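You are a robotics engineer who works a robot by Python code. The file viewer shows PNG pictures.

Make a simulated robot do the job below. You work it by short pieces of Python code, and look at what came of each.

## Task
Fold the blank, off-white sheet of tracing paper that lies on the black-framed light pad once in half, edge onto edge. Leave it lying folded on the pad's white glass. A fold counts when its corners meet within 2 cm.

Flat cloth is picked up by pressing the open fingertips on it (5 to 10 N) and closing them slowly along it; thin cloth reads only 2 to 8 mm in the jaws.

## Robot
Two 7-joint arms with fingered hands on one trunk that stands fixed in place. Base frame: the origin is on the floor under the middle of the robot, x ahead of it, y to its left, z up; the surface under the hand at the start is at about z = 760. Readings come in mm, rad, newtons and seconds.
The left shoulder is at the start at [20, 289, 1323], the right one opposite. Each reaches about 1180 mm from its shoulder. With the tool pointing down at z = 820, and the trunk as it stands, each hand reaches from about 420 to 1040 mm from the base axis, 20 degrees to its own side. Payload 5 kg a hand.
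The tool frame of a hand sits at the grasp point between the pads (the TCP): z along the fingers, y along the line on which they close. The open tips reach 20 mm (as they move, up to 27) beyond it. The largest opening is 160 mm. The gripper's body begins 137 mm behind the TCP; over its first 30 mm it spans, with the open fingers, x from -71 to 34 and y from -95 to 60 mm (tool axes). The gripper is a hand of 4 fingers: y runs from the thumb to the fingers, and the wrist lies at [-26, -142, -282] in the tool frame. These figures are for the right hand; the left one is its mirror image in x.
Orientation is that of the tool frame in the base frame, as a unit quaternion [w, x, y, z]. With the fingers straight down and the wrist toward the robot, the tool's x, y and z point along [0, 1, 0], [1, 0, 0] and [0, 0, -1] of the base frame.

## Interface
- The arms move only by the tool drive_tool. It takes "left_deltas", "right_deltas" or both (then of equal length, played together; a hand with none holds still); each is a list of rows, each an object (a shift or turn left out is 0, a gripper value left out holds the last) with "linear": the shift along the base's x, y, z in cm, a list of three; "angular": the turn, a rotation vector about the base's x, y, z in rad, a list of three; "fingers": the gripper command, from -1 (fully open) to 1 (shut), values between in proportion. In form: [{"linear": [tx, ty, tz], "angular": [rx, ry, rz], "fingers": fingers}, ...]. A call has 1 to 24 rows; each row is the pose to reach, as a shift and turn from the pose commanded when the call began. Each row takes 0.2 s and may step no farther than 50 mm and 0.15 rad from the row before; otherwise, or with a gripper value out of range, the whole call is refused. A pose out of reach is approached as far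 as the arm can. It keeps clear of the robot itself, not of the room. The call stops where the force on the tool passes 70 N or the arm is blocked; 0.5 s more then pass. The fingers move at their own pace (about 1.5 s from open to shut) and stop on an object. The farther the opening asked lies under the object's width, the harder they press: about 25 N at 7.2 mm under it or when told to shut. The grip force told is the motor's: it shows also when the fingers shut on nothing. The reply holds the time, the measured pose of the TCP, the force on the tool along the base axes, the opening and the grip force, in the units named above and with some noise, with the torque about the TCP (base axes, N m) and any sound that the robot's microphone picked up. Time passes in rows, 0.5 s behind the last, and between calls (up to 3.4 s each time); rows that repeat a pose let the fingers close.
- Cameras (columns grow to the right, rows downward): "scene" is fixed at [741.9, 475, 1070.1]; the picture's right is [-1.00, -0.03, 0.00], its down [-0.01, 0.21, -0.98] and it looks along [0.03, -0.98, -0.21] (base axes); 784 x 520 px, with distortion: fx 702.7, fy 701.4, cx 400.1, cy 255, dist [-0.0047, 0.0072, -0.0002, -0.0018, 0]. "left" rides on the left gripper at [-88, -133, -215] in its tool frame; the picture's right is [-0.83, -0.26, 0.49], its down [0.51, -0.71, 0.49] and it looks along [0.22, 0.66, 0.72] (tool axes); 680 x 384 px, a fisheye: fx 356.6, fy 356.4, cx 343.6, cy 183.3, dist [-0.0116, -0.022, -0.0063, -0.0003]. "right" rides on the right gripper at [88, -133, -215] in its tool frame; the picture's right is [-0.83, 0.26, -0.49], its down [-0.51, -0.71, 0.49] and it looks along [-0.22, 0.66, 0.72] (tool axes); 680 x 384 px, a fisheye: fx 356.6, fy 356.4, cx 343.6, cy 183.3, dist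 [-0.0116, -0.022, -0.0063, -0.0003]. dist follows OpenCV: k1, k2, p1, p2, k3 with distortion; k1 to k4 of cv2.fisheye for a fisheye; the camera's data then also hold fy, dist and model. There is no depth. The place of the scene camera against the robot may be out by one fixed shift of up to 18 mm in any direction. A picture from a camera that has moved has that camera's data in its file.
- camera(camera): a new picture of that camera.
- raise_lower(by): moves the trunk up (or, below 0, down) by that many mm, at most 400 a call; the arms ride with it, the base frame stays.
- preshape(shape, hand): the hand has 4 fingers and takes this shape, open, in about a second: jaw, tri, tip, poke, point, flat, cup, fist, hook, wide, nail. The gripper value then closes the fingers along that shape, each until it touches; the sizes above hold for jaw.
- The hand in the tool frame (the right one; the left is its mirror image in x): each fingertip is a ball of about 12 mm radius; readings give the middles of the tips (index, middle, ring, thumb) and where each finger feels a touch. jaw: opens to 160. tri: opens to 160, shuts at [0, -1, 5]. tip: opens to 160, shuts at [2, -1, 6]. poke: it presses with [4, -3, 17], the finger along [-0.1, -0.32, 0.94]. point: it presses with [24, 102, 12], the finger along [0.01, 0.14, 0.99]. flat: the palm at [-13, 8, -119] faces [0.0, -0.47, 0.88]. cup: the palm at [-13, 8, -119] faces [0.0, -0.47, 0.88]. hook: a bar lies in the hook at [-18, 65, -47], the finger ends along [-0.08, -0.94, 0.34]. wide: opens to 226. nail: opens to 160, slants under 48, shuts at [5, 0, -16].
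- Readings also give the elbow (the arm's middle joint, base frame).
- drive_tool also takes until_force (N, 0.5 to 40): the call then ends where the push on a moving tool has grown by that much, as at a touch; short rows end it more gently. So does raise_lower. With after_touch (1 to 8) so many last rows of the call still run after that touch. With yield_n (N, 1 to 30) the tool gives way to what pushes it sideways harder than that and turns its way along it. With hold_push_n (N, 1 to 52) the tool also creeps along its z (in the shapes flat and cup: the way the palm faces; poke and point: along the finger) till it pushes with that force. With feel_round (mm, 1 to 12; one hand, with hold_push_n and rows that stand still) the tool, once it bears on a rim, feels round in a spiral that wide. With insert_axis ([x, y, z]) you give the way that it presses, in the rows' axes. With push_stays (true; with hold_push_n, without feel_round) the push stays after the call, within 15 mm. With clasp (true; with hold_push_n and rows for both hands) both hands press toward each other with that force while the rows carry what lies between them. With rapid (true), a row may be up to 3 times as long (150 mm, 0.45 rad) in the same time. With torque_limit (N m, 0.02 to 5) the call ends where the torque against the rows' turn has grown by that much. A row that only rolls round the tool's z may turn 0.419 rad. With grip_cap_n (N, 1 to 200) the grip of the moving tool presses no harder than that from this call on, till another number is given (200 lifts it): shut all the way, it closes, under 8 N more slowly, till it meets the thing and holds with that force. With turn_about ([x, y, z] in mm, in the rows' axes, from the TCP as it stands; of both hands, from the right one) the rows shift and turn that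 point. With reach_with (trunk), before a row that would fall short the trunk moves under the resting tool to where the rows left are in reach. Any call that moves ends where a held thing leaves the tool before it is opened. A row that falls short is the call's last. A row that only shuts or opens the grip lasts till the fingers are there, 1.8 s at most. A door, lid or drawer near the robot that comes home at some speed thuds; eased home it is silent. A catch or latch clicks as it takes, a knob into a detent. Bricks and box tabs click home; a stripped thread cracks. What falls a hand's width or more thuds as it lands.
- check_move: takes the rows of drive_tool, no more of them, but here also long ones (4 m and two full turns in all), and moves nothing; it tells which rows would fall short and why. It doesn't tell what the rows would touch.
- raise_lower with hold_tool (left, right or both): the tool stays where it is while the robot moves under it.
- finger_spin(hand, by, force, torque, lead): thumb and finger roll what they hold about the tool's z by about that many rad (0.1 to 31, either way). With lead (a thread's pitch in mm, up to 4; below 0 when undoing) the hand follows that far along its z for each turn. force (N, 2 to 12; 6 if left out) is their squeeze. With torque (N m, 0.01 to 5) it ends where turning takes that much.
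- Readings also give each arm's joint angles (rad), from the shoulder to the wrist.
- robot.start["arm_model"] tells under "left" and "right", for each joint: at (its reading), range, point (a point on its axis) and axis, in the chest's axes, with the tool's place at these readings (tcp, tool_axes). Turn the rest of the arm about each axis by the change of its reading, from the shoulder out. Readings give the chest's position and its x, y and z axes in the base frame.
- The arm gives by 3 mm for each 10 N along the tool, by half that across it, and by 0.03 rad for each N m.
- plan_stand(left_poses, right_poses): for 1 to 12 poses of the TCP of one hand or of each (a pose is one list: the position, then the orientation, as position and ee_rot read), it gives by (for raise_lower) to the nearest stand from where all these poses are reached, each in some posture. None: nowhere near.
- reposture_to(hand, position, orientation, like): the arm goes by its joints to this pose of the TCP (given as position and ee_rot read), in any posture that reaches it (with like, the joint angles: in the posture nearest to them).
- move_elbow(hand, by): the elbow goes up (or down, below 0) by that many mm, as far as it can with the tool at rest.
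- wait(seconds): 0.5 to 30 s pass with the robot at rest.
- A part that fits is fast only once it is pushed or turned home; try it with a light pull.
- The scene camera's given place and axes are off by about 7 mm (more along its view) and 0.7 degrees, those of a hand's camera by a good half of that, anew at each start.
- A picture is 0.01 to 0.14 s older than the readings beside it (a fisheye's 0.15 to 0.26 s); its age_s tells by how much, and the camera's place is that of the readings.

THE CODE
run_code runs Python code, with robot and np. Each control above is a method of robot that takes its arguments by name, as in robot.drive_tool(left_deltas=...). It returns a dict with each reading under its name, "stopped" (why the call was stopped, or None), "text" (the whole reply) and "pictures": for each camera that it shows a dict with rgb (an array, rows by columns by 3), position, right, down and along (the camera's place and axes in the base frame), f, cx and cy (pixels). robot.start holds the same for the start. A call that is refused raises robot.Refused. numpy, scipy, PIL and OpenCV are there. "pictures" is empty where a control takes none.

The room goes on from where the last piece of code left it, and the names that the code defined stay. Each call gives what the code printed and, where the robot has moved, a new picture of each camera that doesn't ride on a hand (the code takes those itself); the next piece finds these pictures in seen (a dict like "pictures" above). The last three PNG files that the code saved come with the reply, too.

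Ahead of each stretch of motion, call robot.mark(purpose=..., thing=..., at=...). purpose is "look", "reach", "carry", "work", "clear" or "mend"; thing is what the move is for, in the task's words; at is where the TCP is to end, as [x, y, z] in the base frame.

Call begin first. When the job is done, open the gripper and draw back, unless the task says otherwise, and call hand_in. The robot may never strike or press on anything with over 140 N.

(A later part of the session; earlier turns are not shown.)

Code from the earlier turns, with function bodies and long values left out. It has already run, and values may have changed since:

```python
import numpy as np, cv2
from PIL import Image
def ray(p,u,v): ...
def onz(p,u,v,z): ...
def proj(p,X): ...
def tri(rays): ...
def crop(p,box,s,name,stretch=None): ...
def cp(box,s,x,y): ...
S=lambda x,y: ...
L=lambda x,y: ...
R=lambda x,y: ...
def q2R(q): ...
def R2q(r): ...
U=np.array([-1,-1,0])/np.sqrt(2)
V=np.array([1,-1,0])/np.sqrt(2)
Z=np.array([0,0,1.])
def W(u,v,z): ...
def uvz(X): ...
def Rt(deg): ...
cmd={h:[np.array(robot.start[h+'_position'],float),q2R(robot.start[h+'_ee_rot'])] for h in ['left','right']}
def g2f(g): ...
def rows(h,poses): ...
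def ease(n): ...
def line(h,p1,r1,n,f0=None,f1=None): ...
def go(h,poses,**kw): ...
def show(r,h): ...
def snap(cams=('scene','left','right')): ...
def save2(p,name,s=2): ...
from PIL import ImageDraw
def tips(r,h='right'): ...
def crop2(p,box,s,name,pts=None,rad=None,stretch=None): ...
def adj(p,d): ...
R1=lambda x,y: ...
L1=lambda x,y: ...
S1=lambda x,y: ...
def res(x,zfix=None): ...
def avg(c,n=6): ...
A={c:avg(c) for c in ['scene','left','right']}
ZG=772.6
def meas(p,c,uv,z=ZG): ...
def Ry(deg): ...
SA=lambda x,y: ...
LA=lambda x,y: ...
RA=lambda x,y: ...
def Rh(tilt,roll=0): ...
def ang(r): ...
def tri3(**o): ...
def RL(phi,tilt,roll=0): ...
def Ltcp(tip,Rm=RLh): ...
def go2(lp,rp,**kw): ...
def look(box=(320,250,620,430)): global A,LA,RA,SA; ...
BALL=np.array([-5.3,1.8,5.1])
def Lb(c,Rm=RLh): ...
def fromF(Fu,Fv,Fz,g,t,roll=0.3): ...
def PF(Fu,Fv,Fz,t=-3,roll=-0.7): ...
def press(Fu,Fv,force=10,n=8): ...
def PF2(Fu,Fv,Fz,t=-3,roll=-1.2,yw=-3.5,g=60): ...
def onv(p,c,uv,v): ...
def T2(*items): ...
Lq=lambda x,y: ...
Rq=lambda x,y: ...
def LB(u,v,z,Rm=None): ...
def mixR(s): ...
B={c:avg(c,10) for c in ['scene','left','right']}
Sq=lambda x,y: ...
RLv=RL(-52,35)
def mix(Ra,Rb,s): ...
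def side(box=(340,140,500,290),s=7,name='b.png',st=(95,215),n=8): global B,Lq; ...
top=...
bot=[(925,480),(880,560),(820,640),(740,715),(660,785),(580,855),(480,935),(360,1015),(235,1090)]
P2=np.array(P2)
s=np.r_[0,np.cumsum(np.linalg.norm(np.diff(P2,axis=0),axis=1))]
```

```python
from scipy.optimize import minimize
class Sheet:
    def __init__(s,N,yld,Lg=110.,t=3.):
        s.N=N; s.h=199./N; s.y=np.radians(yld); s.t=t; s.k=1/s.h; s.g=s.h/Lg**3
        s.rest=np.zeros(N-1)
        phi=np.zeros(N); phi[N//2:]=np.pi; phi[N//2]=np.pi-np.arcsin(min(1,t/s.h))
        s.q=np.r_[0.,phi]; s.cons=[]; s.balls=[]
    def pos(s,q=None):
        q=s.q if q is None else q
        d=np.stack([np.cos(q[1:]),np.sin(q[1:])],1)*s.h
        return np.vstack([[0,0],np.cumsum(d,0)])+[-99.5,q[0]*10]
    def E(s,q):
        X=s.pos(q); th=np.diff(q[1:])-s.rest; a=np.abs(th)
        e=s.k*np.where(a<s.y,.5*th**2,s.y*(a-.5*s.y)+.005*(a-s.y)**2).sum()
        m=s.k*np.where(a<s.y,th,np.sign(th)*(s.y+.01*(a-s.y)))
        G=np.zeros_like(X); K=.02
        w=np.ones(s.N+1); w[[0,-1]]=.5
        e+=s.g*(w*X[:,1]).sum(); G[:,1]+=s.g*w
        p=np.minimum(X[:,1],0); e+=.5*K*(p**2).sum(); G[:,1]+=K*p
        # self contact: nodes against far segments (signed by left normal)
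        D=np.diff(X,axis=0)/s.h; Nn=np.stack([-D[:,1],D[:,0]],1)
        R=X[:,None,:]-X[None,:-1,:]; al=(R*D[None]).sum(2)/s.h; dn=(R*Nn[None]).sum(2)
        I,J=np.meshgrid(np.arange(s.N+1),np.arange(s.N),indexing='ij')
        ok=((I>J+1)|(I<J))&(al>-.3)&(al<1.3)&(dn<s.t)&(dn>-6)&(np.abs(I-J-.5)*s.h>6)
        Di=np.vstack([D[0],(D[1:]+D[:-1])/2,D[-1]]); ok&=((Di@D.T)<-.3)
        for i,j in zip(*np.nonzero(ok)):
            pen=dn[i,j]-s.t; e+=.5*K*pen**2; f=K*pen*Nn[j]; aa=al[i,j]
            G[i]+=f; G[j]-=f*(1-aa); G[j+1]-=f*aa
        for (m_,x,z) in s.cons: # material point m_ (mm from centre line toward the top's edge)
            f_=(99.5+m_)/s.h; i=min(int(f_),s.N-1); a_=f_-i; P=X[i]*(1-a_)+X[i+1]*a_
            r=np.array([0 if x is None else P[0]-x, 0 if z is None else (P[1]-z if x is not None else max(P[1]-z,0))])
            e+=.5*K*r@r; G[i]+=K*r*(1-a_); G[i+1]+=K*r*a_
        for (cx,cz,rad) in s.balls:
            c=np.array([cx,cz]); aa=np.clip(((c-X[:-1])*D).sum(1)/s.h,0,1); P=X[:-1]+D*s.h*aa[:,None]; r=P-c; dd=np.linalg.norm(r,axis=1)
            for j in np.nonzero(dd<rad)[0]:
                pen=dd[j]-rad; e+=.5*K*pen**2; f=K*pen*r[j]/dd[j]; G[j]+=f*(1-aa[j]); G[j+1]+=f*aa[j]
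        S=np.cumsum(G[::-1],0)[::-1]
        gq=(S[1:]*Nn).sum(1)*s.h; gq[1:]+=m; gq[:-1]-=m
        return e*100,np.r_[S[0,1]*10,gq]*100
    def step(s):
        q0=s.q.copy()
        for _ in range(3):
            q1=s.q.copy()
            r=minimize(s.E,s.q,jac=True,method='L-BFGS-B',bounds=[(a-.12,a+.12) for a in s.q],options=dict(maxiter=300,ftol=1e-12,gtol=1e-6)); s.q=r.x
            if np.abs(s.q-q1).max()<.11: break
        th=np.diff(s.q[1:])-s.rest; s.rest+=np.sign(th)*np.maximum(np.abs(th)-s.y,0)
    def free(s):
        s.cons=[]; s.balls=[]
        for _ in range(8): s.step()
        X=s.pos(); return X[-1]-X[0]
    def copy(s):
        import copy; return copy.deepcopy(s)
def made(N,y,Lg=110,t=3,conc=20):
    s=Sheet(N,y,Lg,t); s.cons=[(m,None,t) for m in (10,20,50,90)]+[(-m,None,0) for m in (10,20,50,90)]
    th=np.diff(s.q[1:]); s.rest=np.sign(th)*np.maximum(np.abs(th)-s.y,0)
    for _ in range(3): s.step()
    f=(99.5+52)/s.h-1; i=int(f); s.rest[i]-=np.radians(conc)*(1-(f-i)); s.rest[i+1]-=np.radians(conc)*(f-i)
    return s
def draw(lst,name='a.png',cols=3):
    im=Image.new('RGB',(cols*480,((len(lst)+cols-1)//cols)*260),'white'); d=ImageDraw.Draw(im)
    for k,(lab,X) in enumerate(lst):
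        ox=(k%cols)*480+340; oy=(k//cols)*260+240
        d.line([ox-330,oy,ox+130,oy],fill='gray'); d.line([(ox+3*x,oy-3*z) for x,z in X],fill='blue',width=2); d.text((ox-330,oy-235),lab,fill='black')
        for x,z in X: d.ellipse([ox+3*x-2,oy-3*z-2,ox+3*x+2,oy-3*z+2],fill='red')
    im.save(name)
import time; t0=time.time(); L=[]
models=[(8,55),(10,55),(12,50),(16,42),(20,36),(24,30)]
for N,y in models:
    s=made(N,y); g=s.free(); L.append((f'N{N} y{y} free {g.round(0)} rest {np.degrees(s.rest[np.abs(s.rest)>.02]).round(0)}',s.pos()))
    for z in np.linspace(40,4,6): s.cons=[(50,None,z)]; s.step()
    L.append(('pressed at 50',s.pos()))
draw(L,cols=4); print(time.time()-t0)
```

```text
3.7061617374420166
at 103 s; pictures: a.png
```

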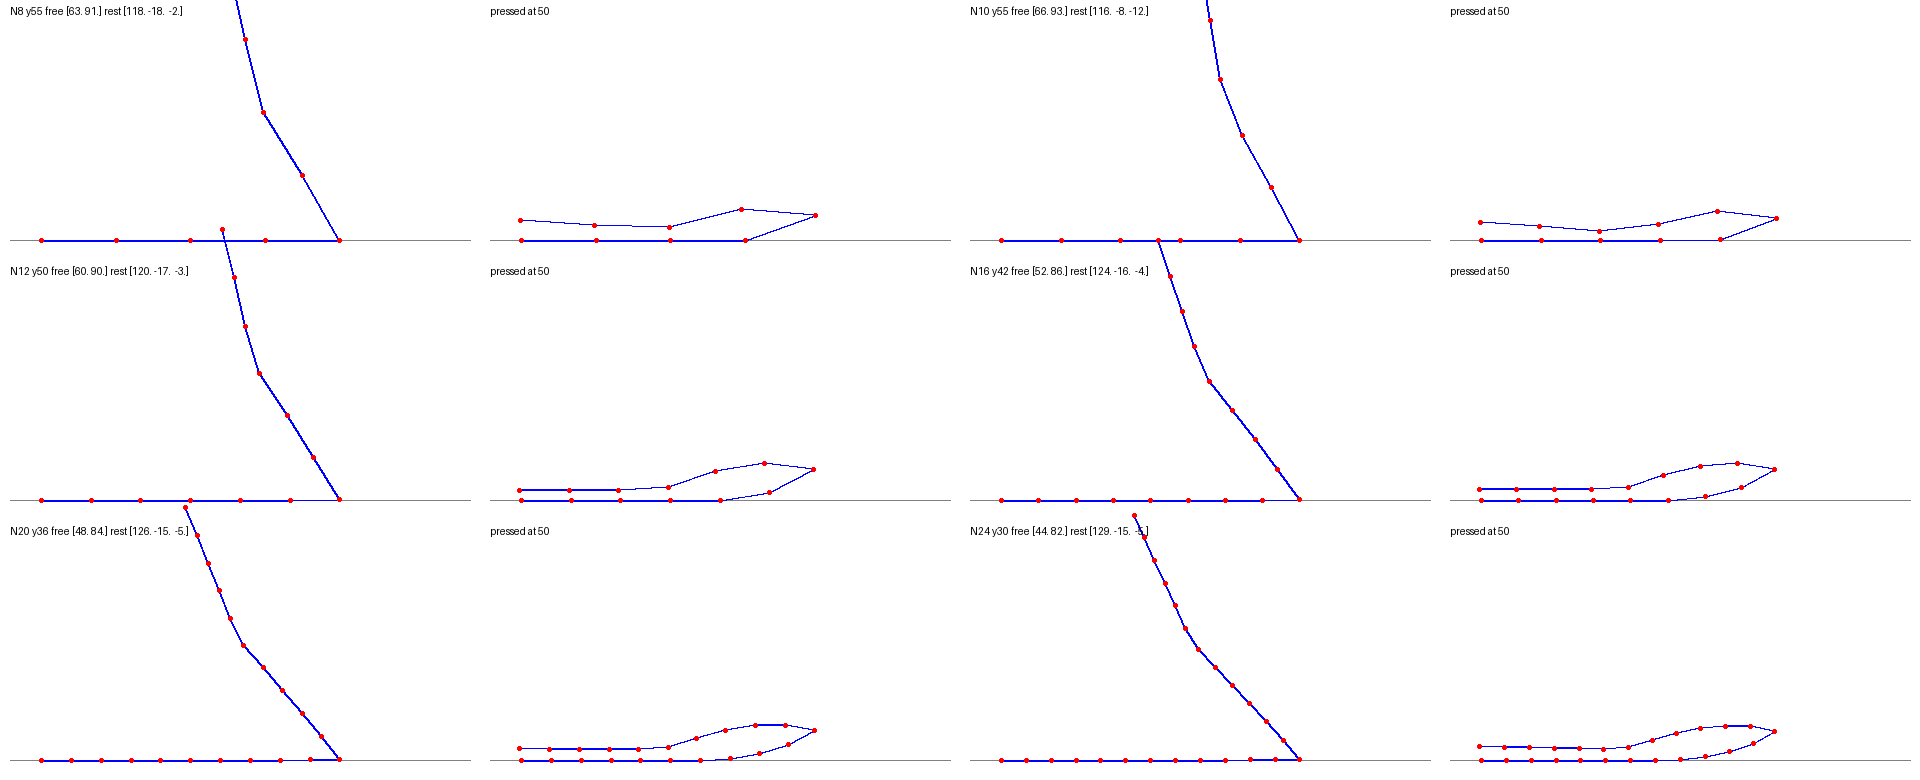

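```python
def roll(s,d,sh,n=None,ball=True):
    X=s.pos(); f_=(99.5+d)/s.h; i=min(int(f_),s.N-1); a_=f_-i; P=X[i]*(1-a_)+X[i+1]*a_
    for z in np.linspace(P[1],s.t,6): s.cons=[(d,None,z)]; s.step()
    X=s.pos(); x0=(X[i]*(1-a_)+X[i+1]*a_)[0]
    for x in np.linspace(x0,-d+sh,max(3,int(abs(sh)/2.5))):
        s.cons=[(d,x,s.t)]; s.balls=[(x+2,s.t+14.5,12.)] if ball else []; s.step()
    return s
def release(s):
    d,x,z=s.cons[0]; s.balls=[]
    for z in np.linspace(z,50,8): s.cons=[(d,None,z)]; s.step()
    return s.free()
t0=time.time(); L=[]
base={m:made(*m) for m in models}
for m in base: base[m].free()
for d,sh in [(50,30),(50,40),(60,35),(60,45),(70,45),(70,60)]:
    out=[]
    for m in models:
        s=roll(base[m].copy(),d,sh); X1=s.pos(); g=release(s); out.append(tuple(g.round(0)))
        if m[0] in (10,20): L+= [(f'{m} d{d} s{sh}',X1),(f'free {g.round(0)} {np.degrees(s.rest[np.abs(s.rest)>.03]).round(0)}',s.pos())]
    print(d,sh,[(int(a),int(b)) for a,b in out])
draw(L,cols=4); print(time.time()-t0)
```

```text
50 30 [(31, 6), (14, 3), (14, 14), (14, 3), (15, 3), (16, 15)]
50 40 [(14, 4), (24, 3), (32, 43), (25, 3), (29, 35), (29, 3)]
60 35 [(31, 5), (14, 10), (12, 3), (16, 3), (14, 3), (15, 3)]
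60 45 [(22, 3), (43, 60), (22, 9), (25, 3), (23, 3), (24, 9)]
70 45 [(21, 3), (20, 30), (21, 3), (19, 17), (18, 3), (19, 3)]
70 60 [(43, 7), (37, 23), (32, 3), (40, 3), (38, 7), (43, 3)]
49.82623553276062
at 103 s; pictures: a.png
```

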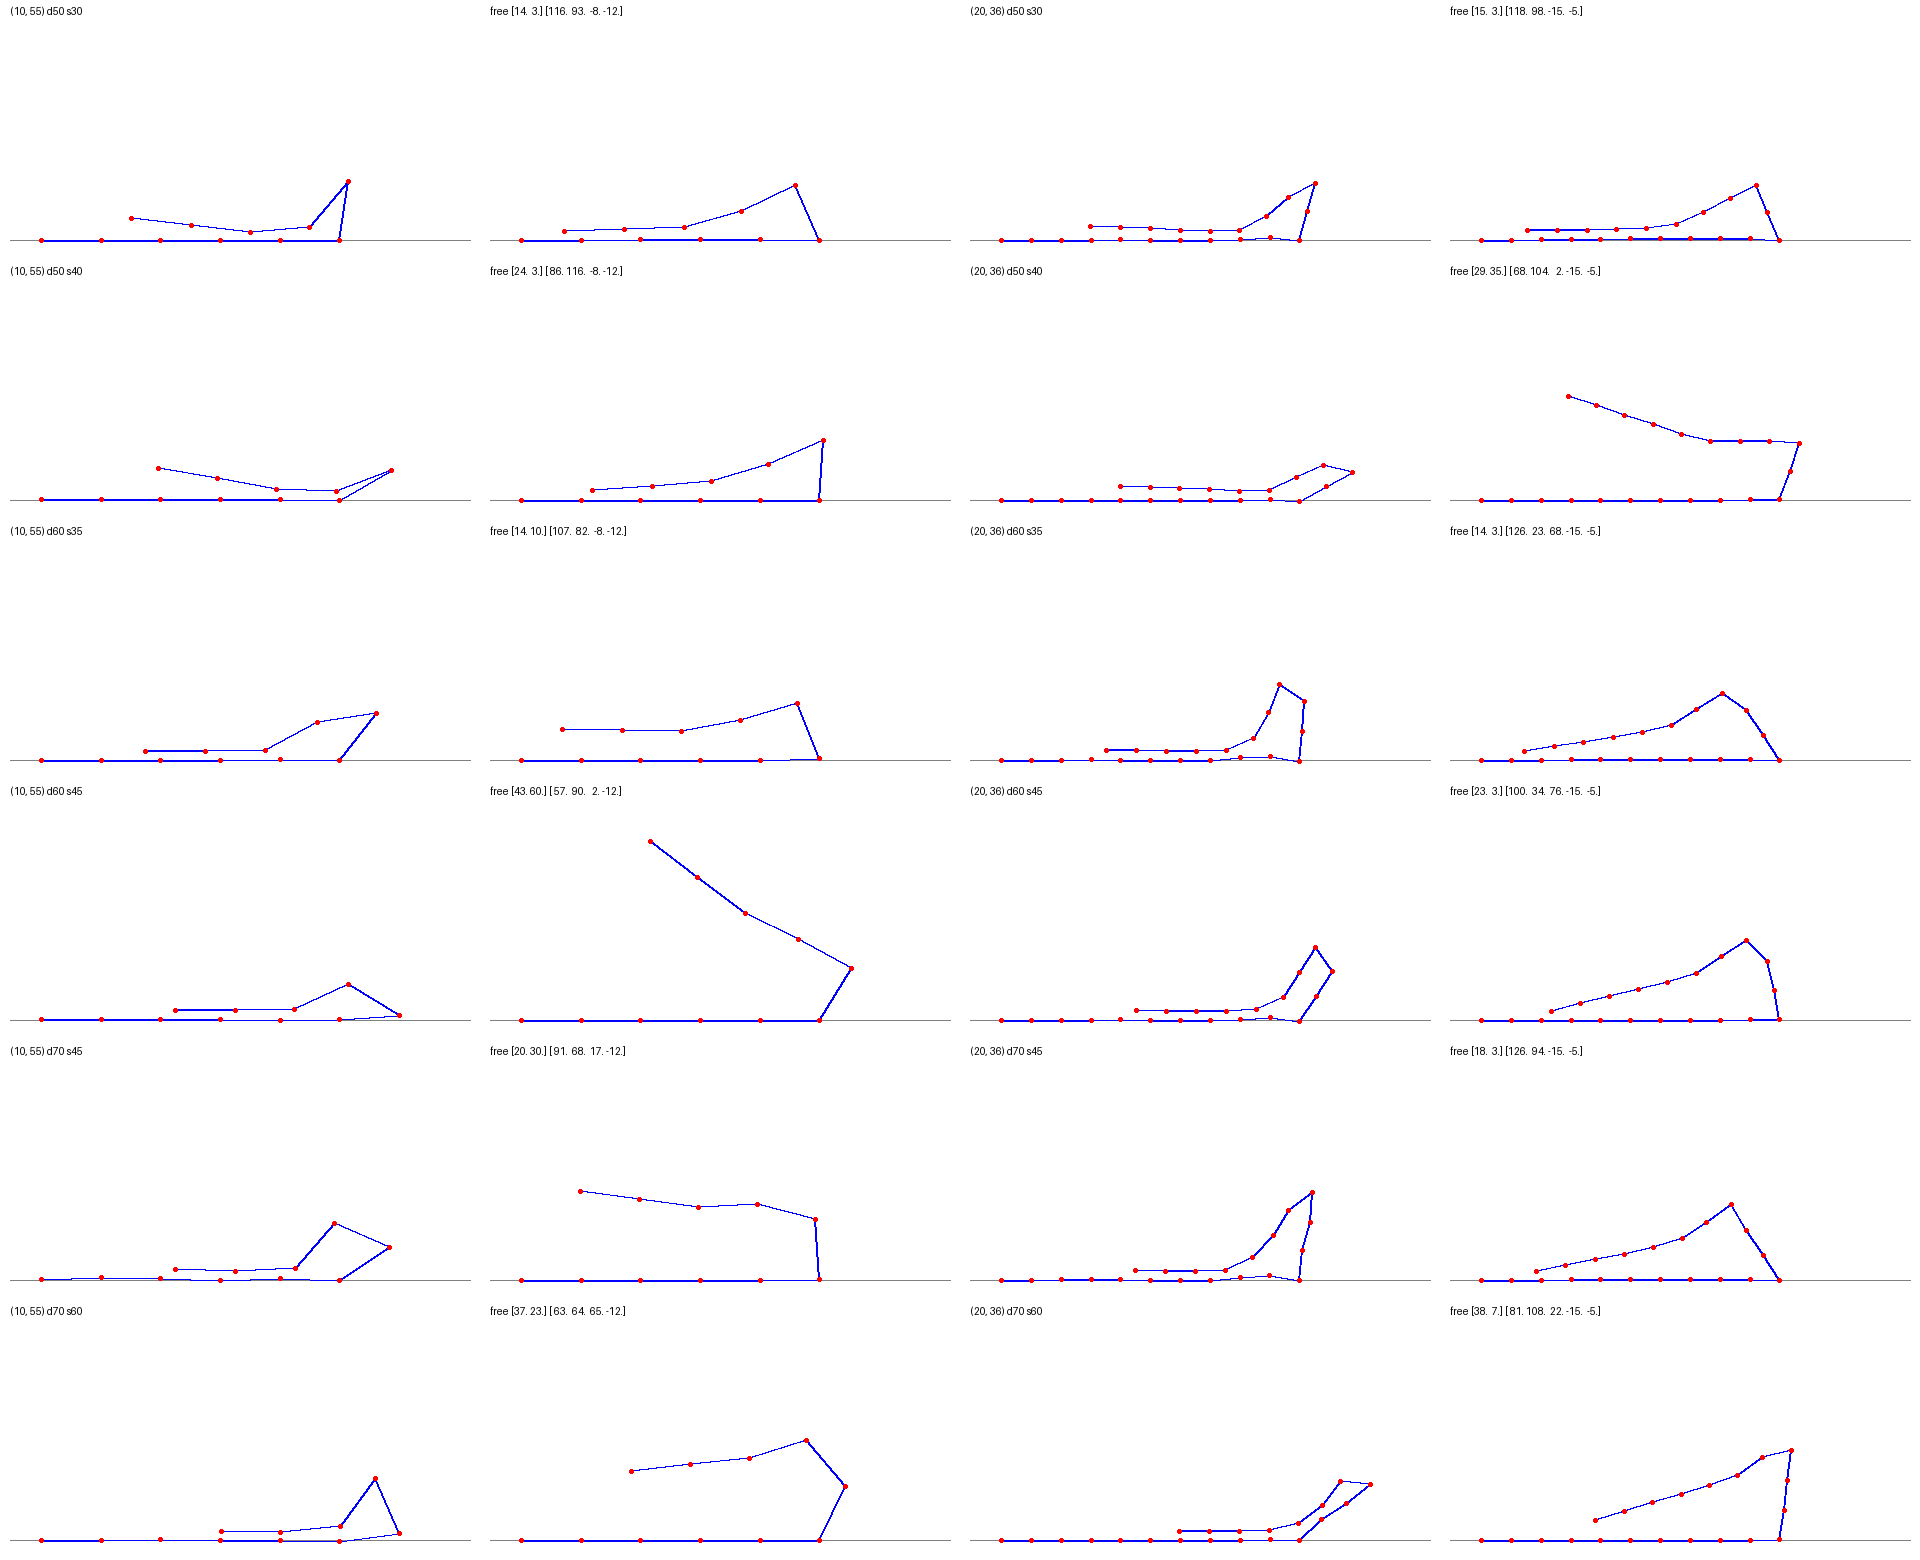

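```python
print('left black knuckle',tri3(scene=(1280,520),left=(190,745)))
print('left thumb disc',tri3(scene=(1190,492),left=(315,670)))
print('left thumb IP disc',tri3(scene=(997,465),left=(355,545)))
print('right index PIP disc',tri3(scene=(615,295),left=(365,342)))
for nm in ['RLh','RLs','RLv']:
    Rm=globals()[nm]; d=Rm.apply([0.1,-0.32,0.94]); print(nm,'finger dir uvz',d@U,d@V,d[2], 'cam',[round(float(x)) for x in (Rm.apply(np.array([-88,-133,-215])-BALL)@np.array([U,V,Z]).T)])
print(BALL)
r=robot.wait(seconds=0.5) if False else None
print(uvz(cmd['left'][0]+cmd['left'][1].apply(BALL)))
```

```text
left black knuckle (array([ -61. , -172.8,  846.1]), [0.0, 0.0])
left thumb disc (array([ -45.6, -145.6,  836.8]), [3.5, 3.5])
left thumb IP disc (array([-38. , -95. , 829.7]), [1.4, 1.4])
right index PIP disc (array([-22.6,  22.2, 837.2]), [0.7, 0.7])
RLh finger dir uvz -0.007222520726503473 0.18749022714297664 -0.9802016373788764 cam [-40, -234, 131]
RLs finger dir uvz -0.024891115379132876 0.29347542326364445 -0.9535473812639872 cam [19, -250, 103]
RLv finger dir uvz -0.06549276146648667 0.28715516690473536 -0.9535473812639871 cam [53, -245, 103]
[-5.3  1.8  5.1]
[-43.6 -64.9 818.9]
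at 103 s; pictures: none, as the robot has not moved
```

```python
robot.mark(purpose='reach',thing='lower layer of the folded tracing paper',at=[float(x) for x in LB(-70,-58,800,RLv)[0]])
lb=[(-50,-63,819),(-60,-61,817),(-68,-59,812),(-71,-58,806),(-70,-58,802),(-70,-58,800),(-70,-58,800),(-70,-58,800),(-70,-58,800)]
lp=[LB(*b,RLv) for b in lb]
pR,RR=cmd['right']
off=[(0,0),(0,1),(0,4),(1,10),(4,20),(9,31),(15,42),(20,50),(22,53)]
rp=[(pR+U*a+Z*b,RR,None) for a,b in off]
r=go2(lp,rp); look(box=(300,200,620,430))
```

```text
t 105.0 stopped None uvz [-74.2 -61.2 801.4] F [-0.9, 1.4, -0.3] T [0.03, 0.0, -0.02] gap 0.2 grip 0.2
 tips tool [[-5.1, 1.4, 4.6], [16.2, -6.8, -74.4], [45.1, -11.4, -85.8], [-9.6, -4.9, -65.2]]
 tips uvz [[-68.7, -58.1, 798.5], [-96.9, -107.4, 858.0], [-126.9, -114.0, 864.4], [-70.4, -103.9, 851.8]]
t 105.0 stopped None uvz [ 69.6  -7.5 845.2] F [-0.4, -0.3, 0.0] T [0.04, -0.01, -0.01] gap 59.5 grip 0.0
 tips tool [[11.3, 42.2, 5.5], [-19.7, 42.6, 6.2], [-48.0, 42.9, 0.8], [-0.7, -43.2, 4.3]]
 tips uvz [[26.6, -13.4, 837.8], [30.3, 17.4, 836.5], [33.4, 45.6, 841.4], [112.7, -12.5, 843.1]]
at 106 s; pictures: scene, a.png, b.png, c.png
```

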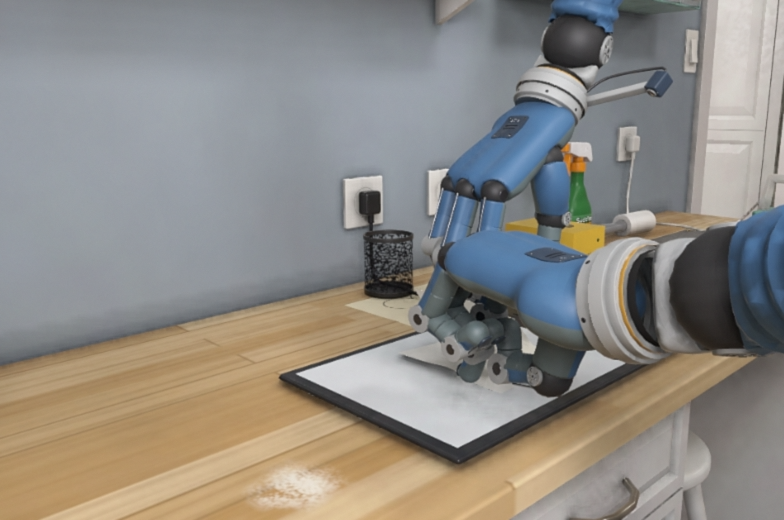

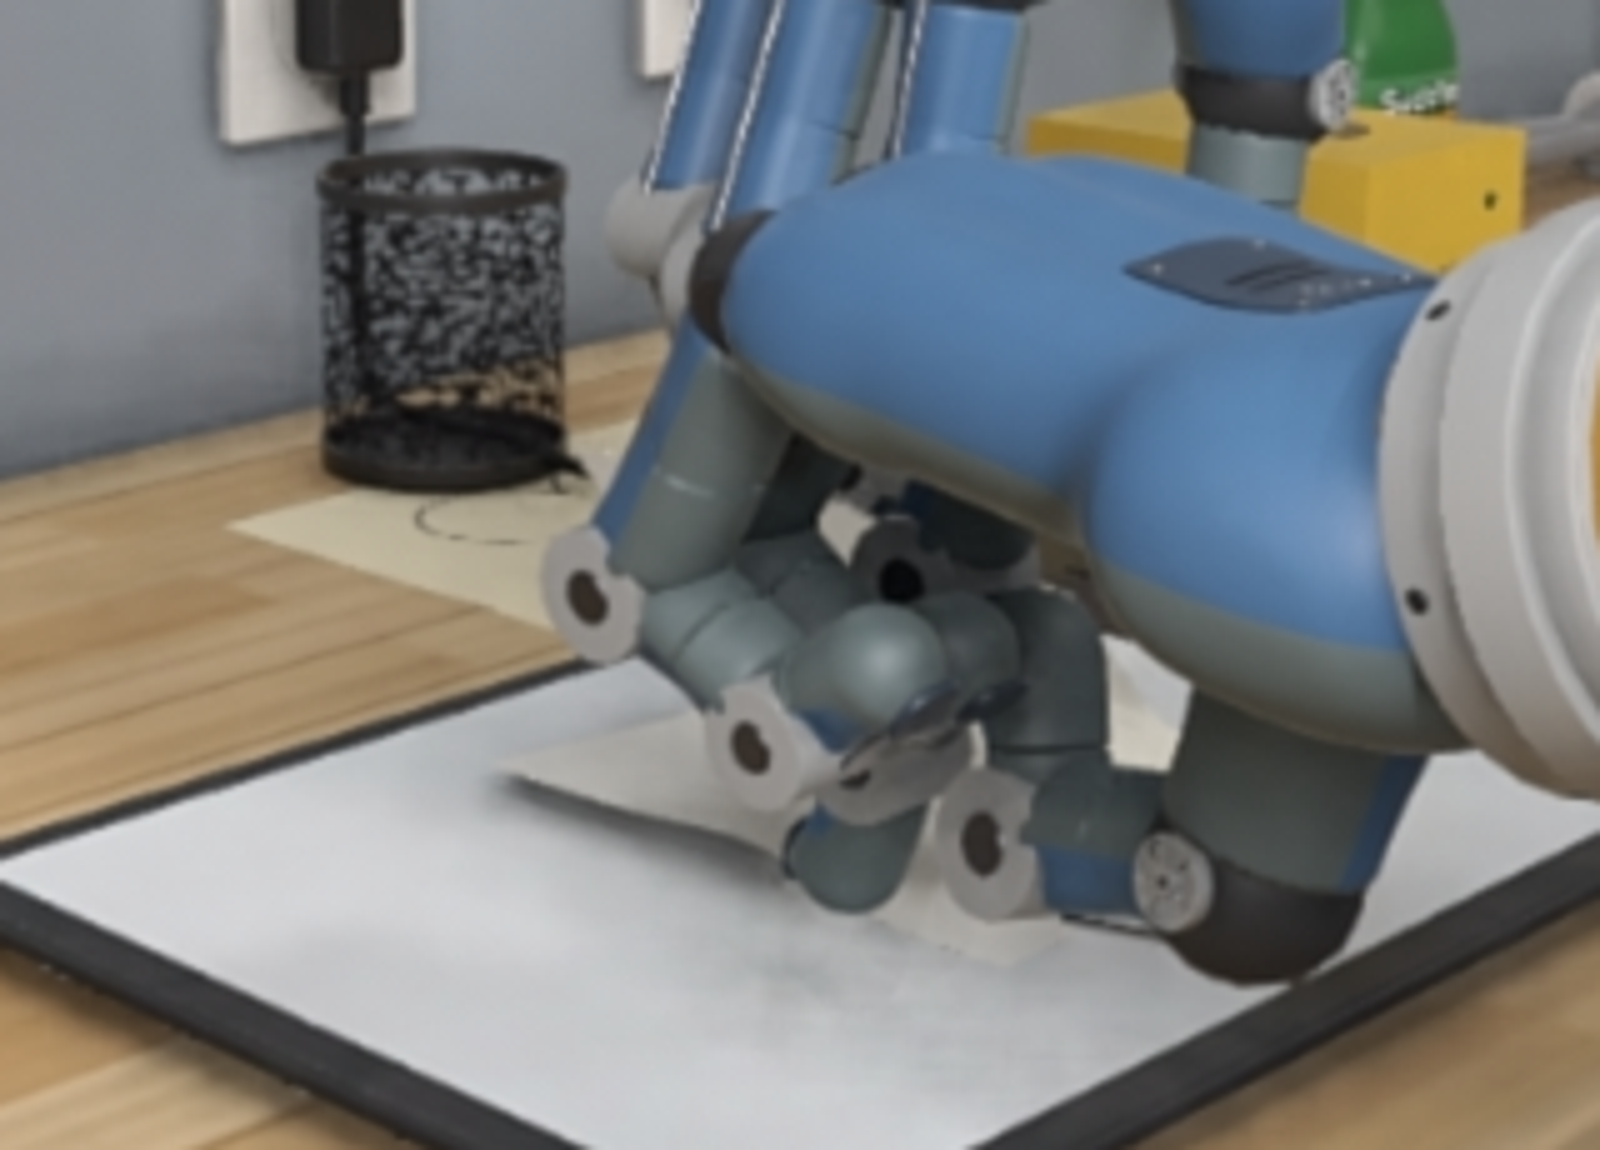

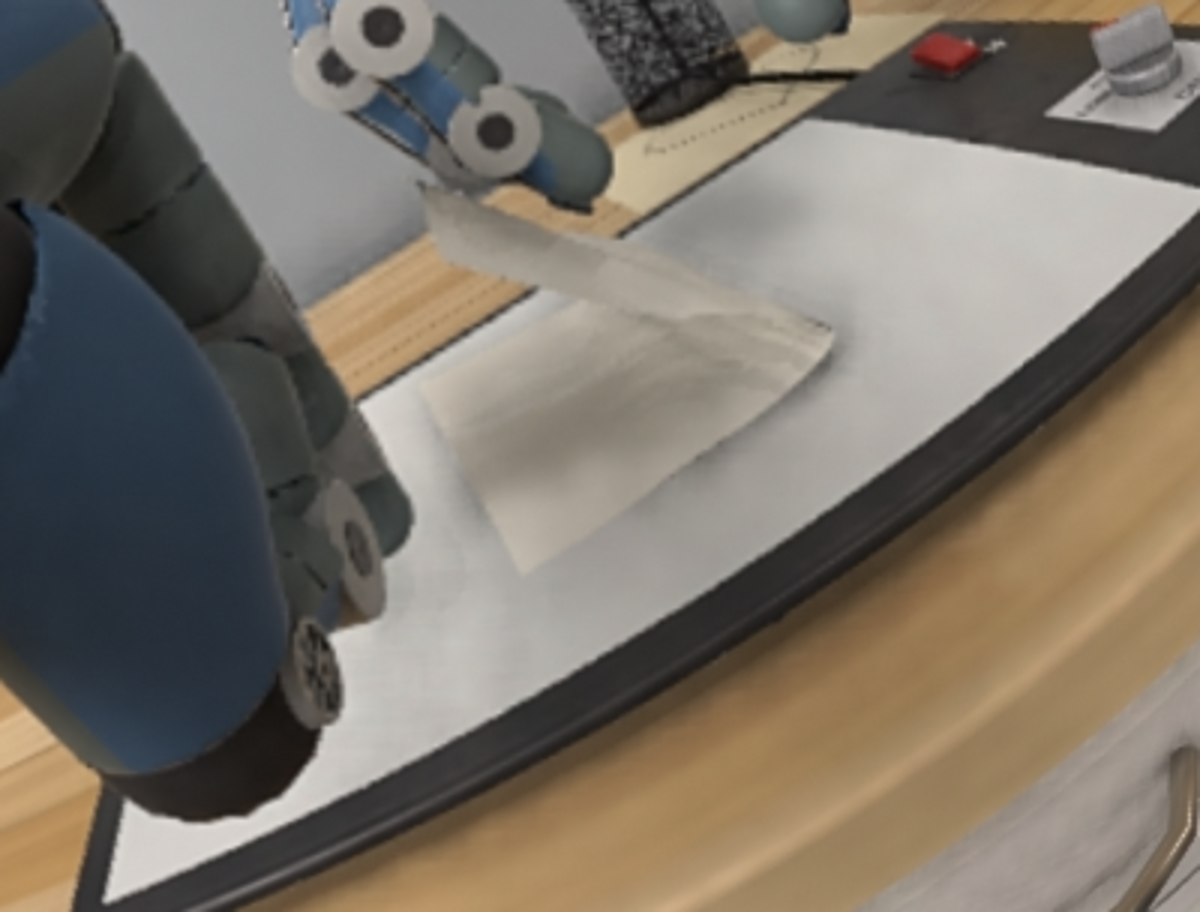

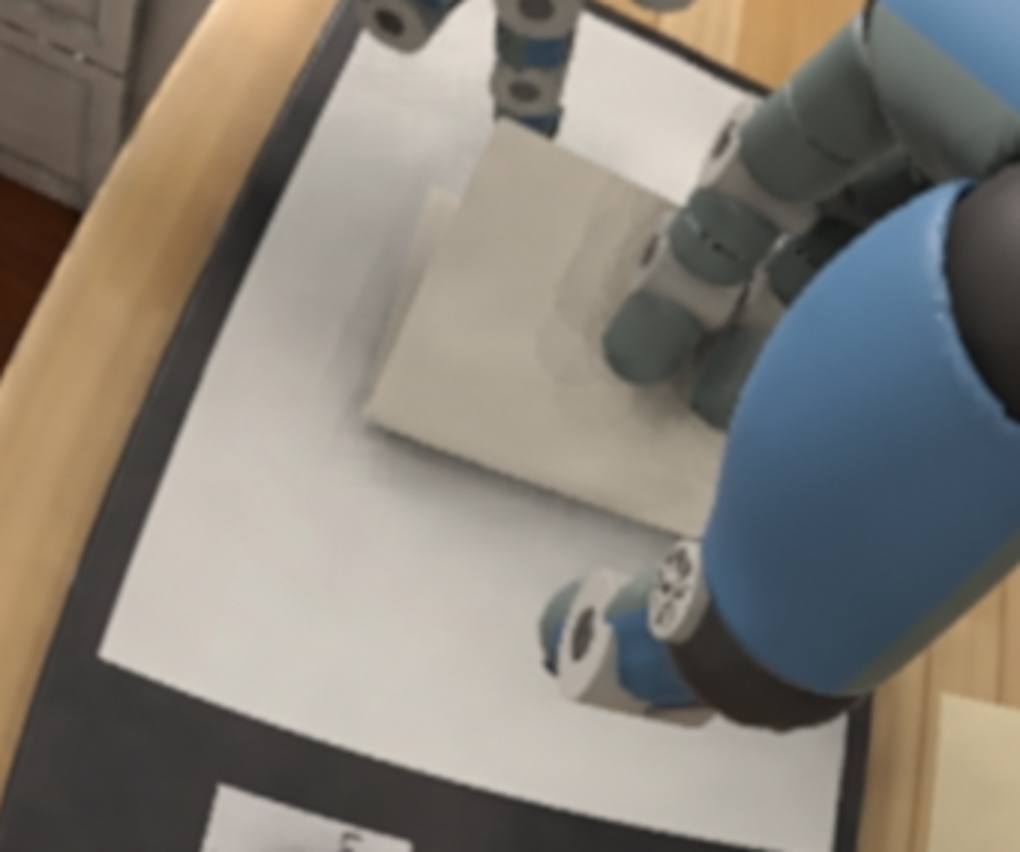

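```python
print('top near corner',tri3(left=(440,258),right=(503,118)))
print('bottom near corner',tri3(left=(527,575),right=(432,188),scene=(1010,965)))
print('apex near',tri3(left=(832,335),right=(365,412)))
print('bottom far corner',tri3(left=(418,385),scene=(497,768)))
print('top far corner',tri3(left=(422,185),scene=(820,510)))
side(box=(350,120,530,290),s=7,n=12)
crop2(B['right'],(230,120,390,300),6,'c.png',stretch=(110,225))
```

```text
top near corner (array([-15.3, -72.5, 848.5]), [0.1, 0.1])
bottom near corner (array([-38.8, -76.4, 772.6]), [1.1, 0.8, 0.7])
apex near (array([ 54.3, -75. , 781.6]), [2.0, 2.0])
bottom far corner (array([-45.8,  69.1, 780.3]), [1.2, 1.2])
top far corner (array([ -8.1,   3.8, 849.9]), [2.8, 2.8])
at 106 s; pictures: b.png, c.png
```

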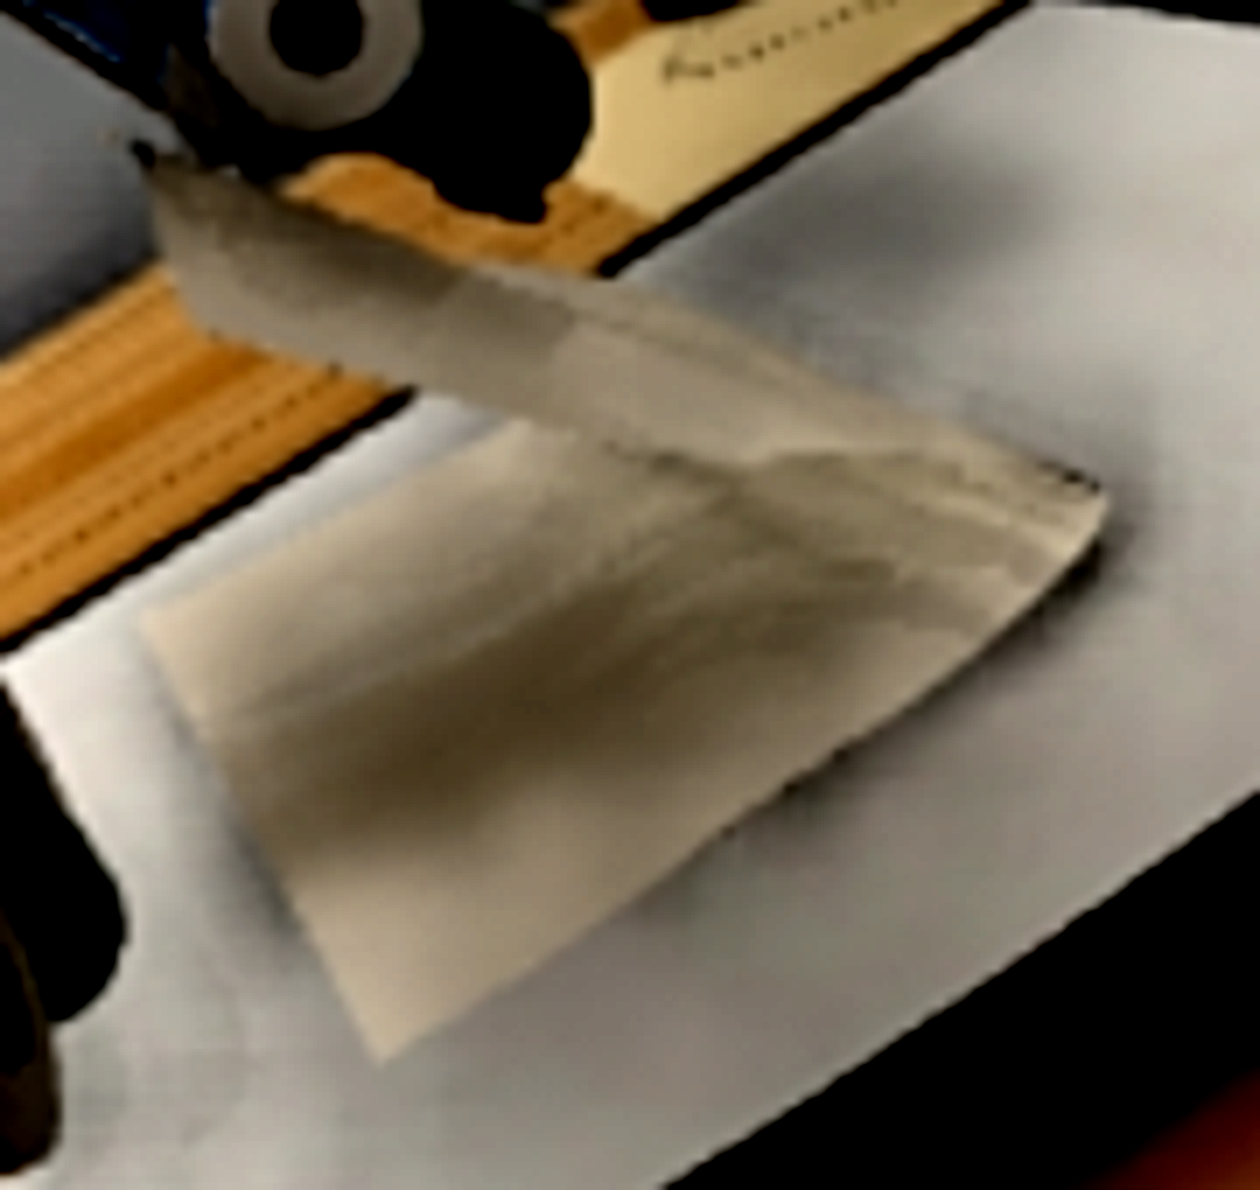

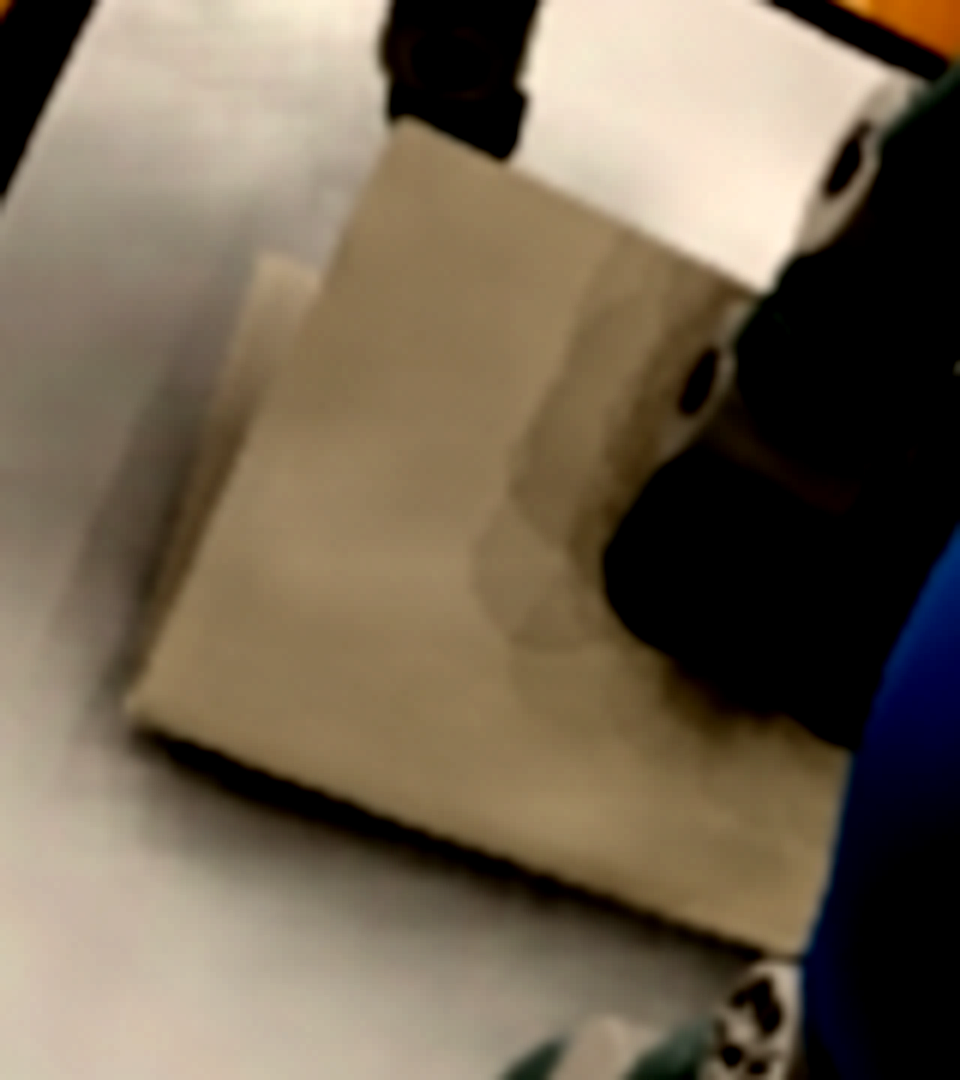

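```python
top=[(200,325),(330,368),(450,400),(600,440),(700,462),(760,465),(830,452),(900,452),(1000,466),(1105,495)]
bot=[(1090,545),(1030,595),(960,655),(860,735),(760,805),(640,888),(520,970),(385,1065)]
P2=np.array([onv(B['left'],'left',Lq(*p),-74) for p in top]+[onv(B['left'],'left',Lq(*p),-76) for p in bot]); s=np.r_[0,np.cumsum(np.linalg.norm(np.diff(P2,axis=0),axis=1))]
for a,b in zip(P2,s): print(a-[0,0,ZG],round(b,1))
crop2(B['left'],(420,150,520,230),12,'a.png',stretch=(125,195))
for p in [(365,412),(480,462),(600,500),(715,537)]:
    print([uvz(meas(A['right'],'right',RA(*p),z)).round(0).tolist() for z in (ZG+4,ZG+9)])
```

```text
[-14.3 -74.   75.3] 0.0
[ -6.1 -74.   65. ] 13.2
[  2.1 -74.   55.9] 25.4
[ 12.7 -74.   44.1] 41.3
[ 20.4 -74.   36.4] 52.2
[ 25.6 -74.   32.6] 58.6
[ 32.5 -74.   29.5] 66.2
[ 39.1 -74.   25.2] 74.0
[ 48.  -74.   17.5] 85.8
[ 57.1 -74.    7.7] 99.2
[ 52.6 -76.    4.9] 104.9
[ 44.2 -76.    4.1] 113.3
[ 34.5 -76.    3. ] 123.1
[ 21.1 -76.    1.9] 136.5
[  8.4 -76.    1.5] 149.2
[ -6.6 -76.    1. ] 164.2
[-21.5 -76.    0.5] 179.1
[-38.5 -76.   -0.8] 196.2
[[50.0, -73.0, 777.0], [52.0, -74.0, 782.0]]
[[52.0, -35.0, 777.0], [54.0, -36.0, 782.0]]
[[50.0, 6.0, 777.0], [52.0, 4.0, 782.0]]
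[[48.0, 49.0, 777.0], [51.0, 46.0, 782.0]]
at 106 s; pictures: a.png
```

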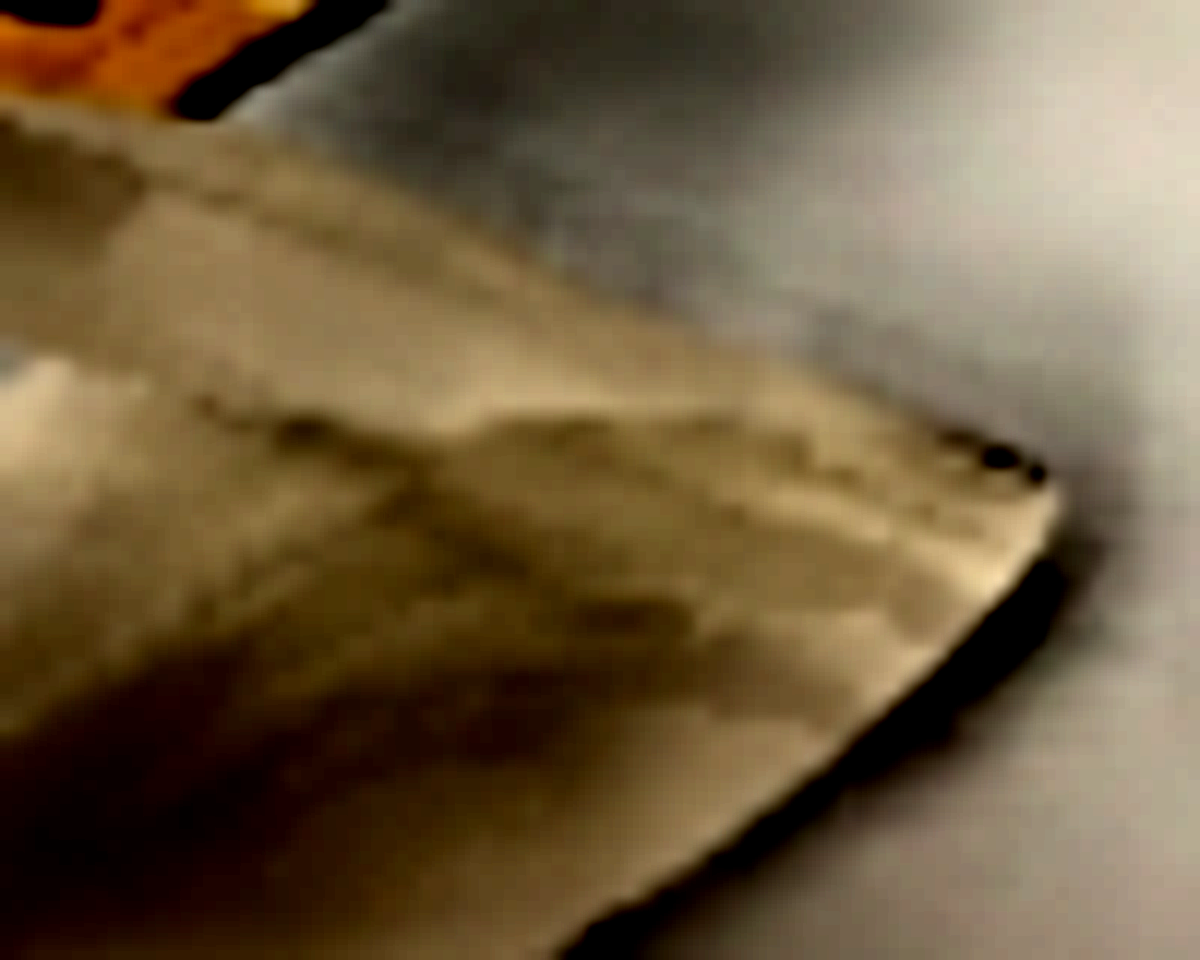

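```python
robot.mark(purpose='work',thing='pin the lower layer of the tracing paper',at=[float(x) for x in LB(-33.5,-60,785,RLv)[0]])
lb=[(-62,-59,799),(-50,-60,798),(-39,-61,796),(-34,-61,793),(-33.5,-61,790)]
r=go('left',[LB(*b,RLv) for b in lb])
p=LB(-33.5,-61,790,RLv)[0]
r=go('left',[(p-Z*min(2.0*(i+1),5),RLv,None) for i in range(7)],hold_push_n=14,push_stays=True); cmd['left'][1]=RLv
look(box=(300,200,620,430))
```

```text
t 107.0 stopped None uvz [-38.1 -64.6 792.7] F [-0.6, 0.0, 1.6] T [0.01, -0.01, 0.02] gap 0.2 grip 0.1
 tips tool [[-5.1, 1.4, 4.6], [16.2, -6.8, -74.4], [45.1, -11.4, -85.8], [-9.6, -4.9, -65.2]]
 tips uvz [[-32.5, -61.4, 789.8], [-60.8, -110.8, 849.2], [-90.9, -117.4, 855.5], [-34.3, -107.3, 843.0]]
t 109.1 stopped None uvz [-39.  -60.5 785.6] F [-1.3, 2.9, 14.1] T [0.1, 0.06, -0.05] gap 0.2 grip 0.1
 tips tool [[-4.7, 1.7, 4.8], [16.2, -6.8, -74.4], [45.1, -11.4, -85.8], [-10.3, -5.7, -63.6]]
 tips uvz [[-33.7, -56.9, 782.8], [-61.7, -107.2, 841.6], [-91.8, -113.9, 847.9], [-34.5, -103.4, 833.8]]
  | left_mean force: [-2.62, 3.54, 12.65]
  | left_touch: [[-5.9, -4.5, 14.5], -, -, -]
  | right_mean force: [-0.08, -0.08, 0.24]
at 114 s; pictures: scene, a.png, b.png, c.png
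```

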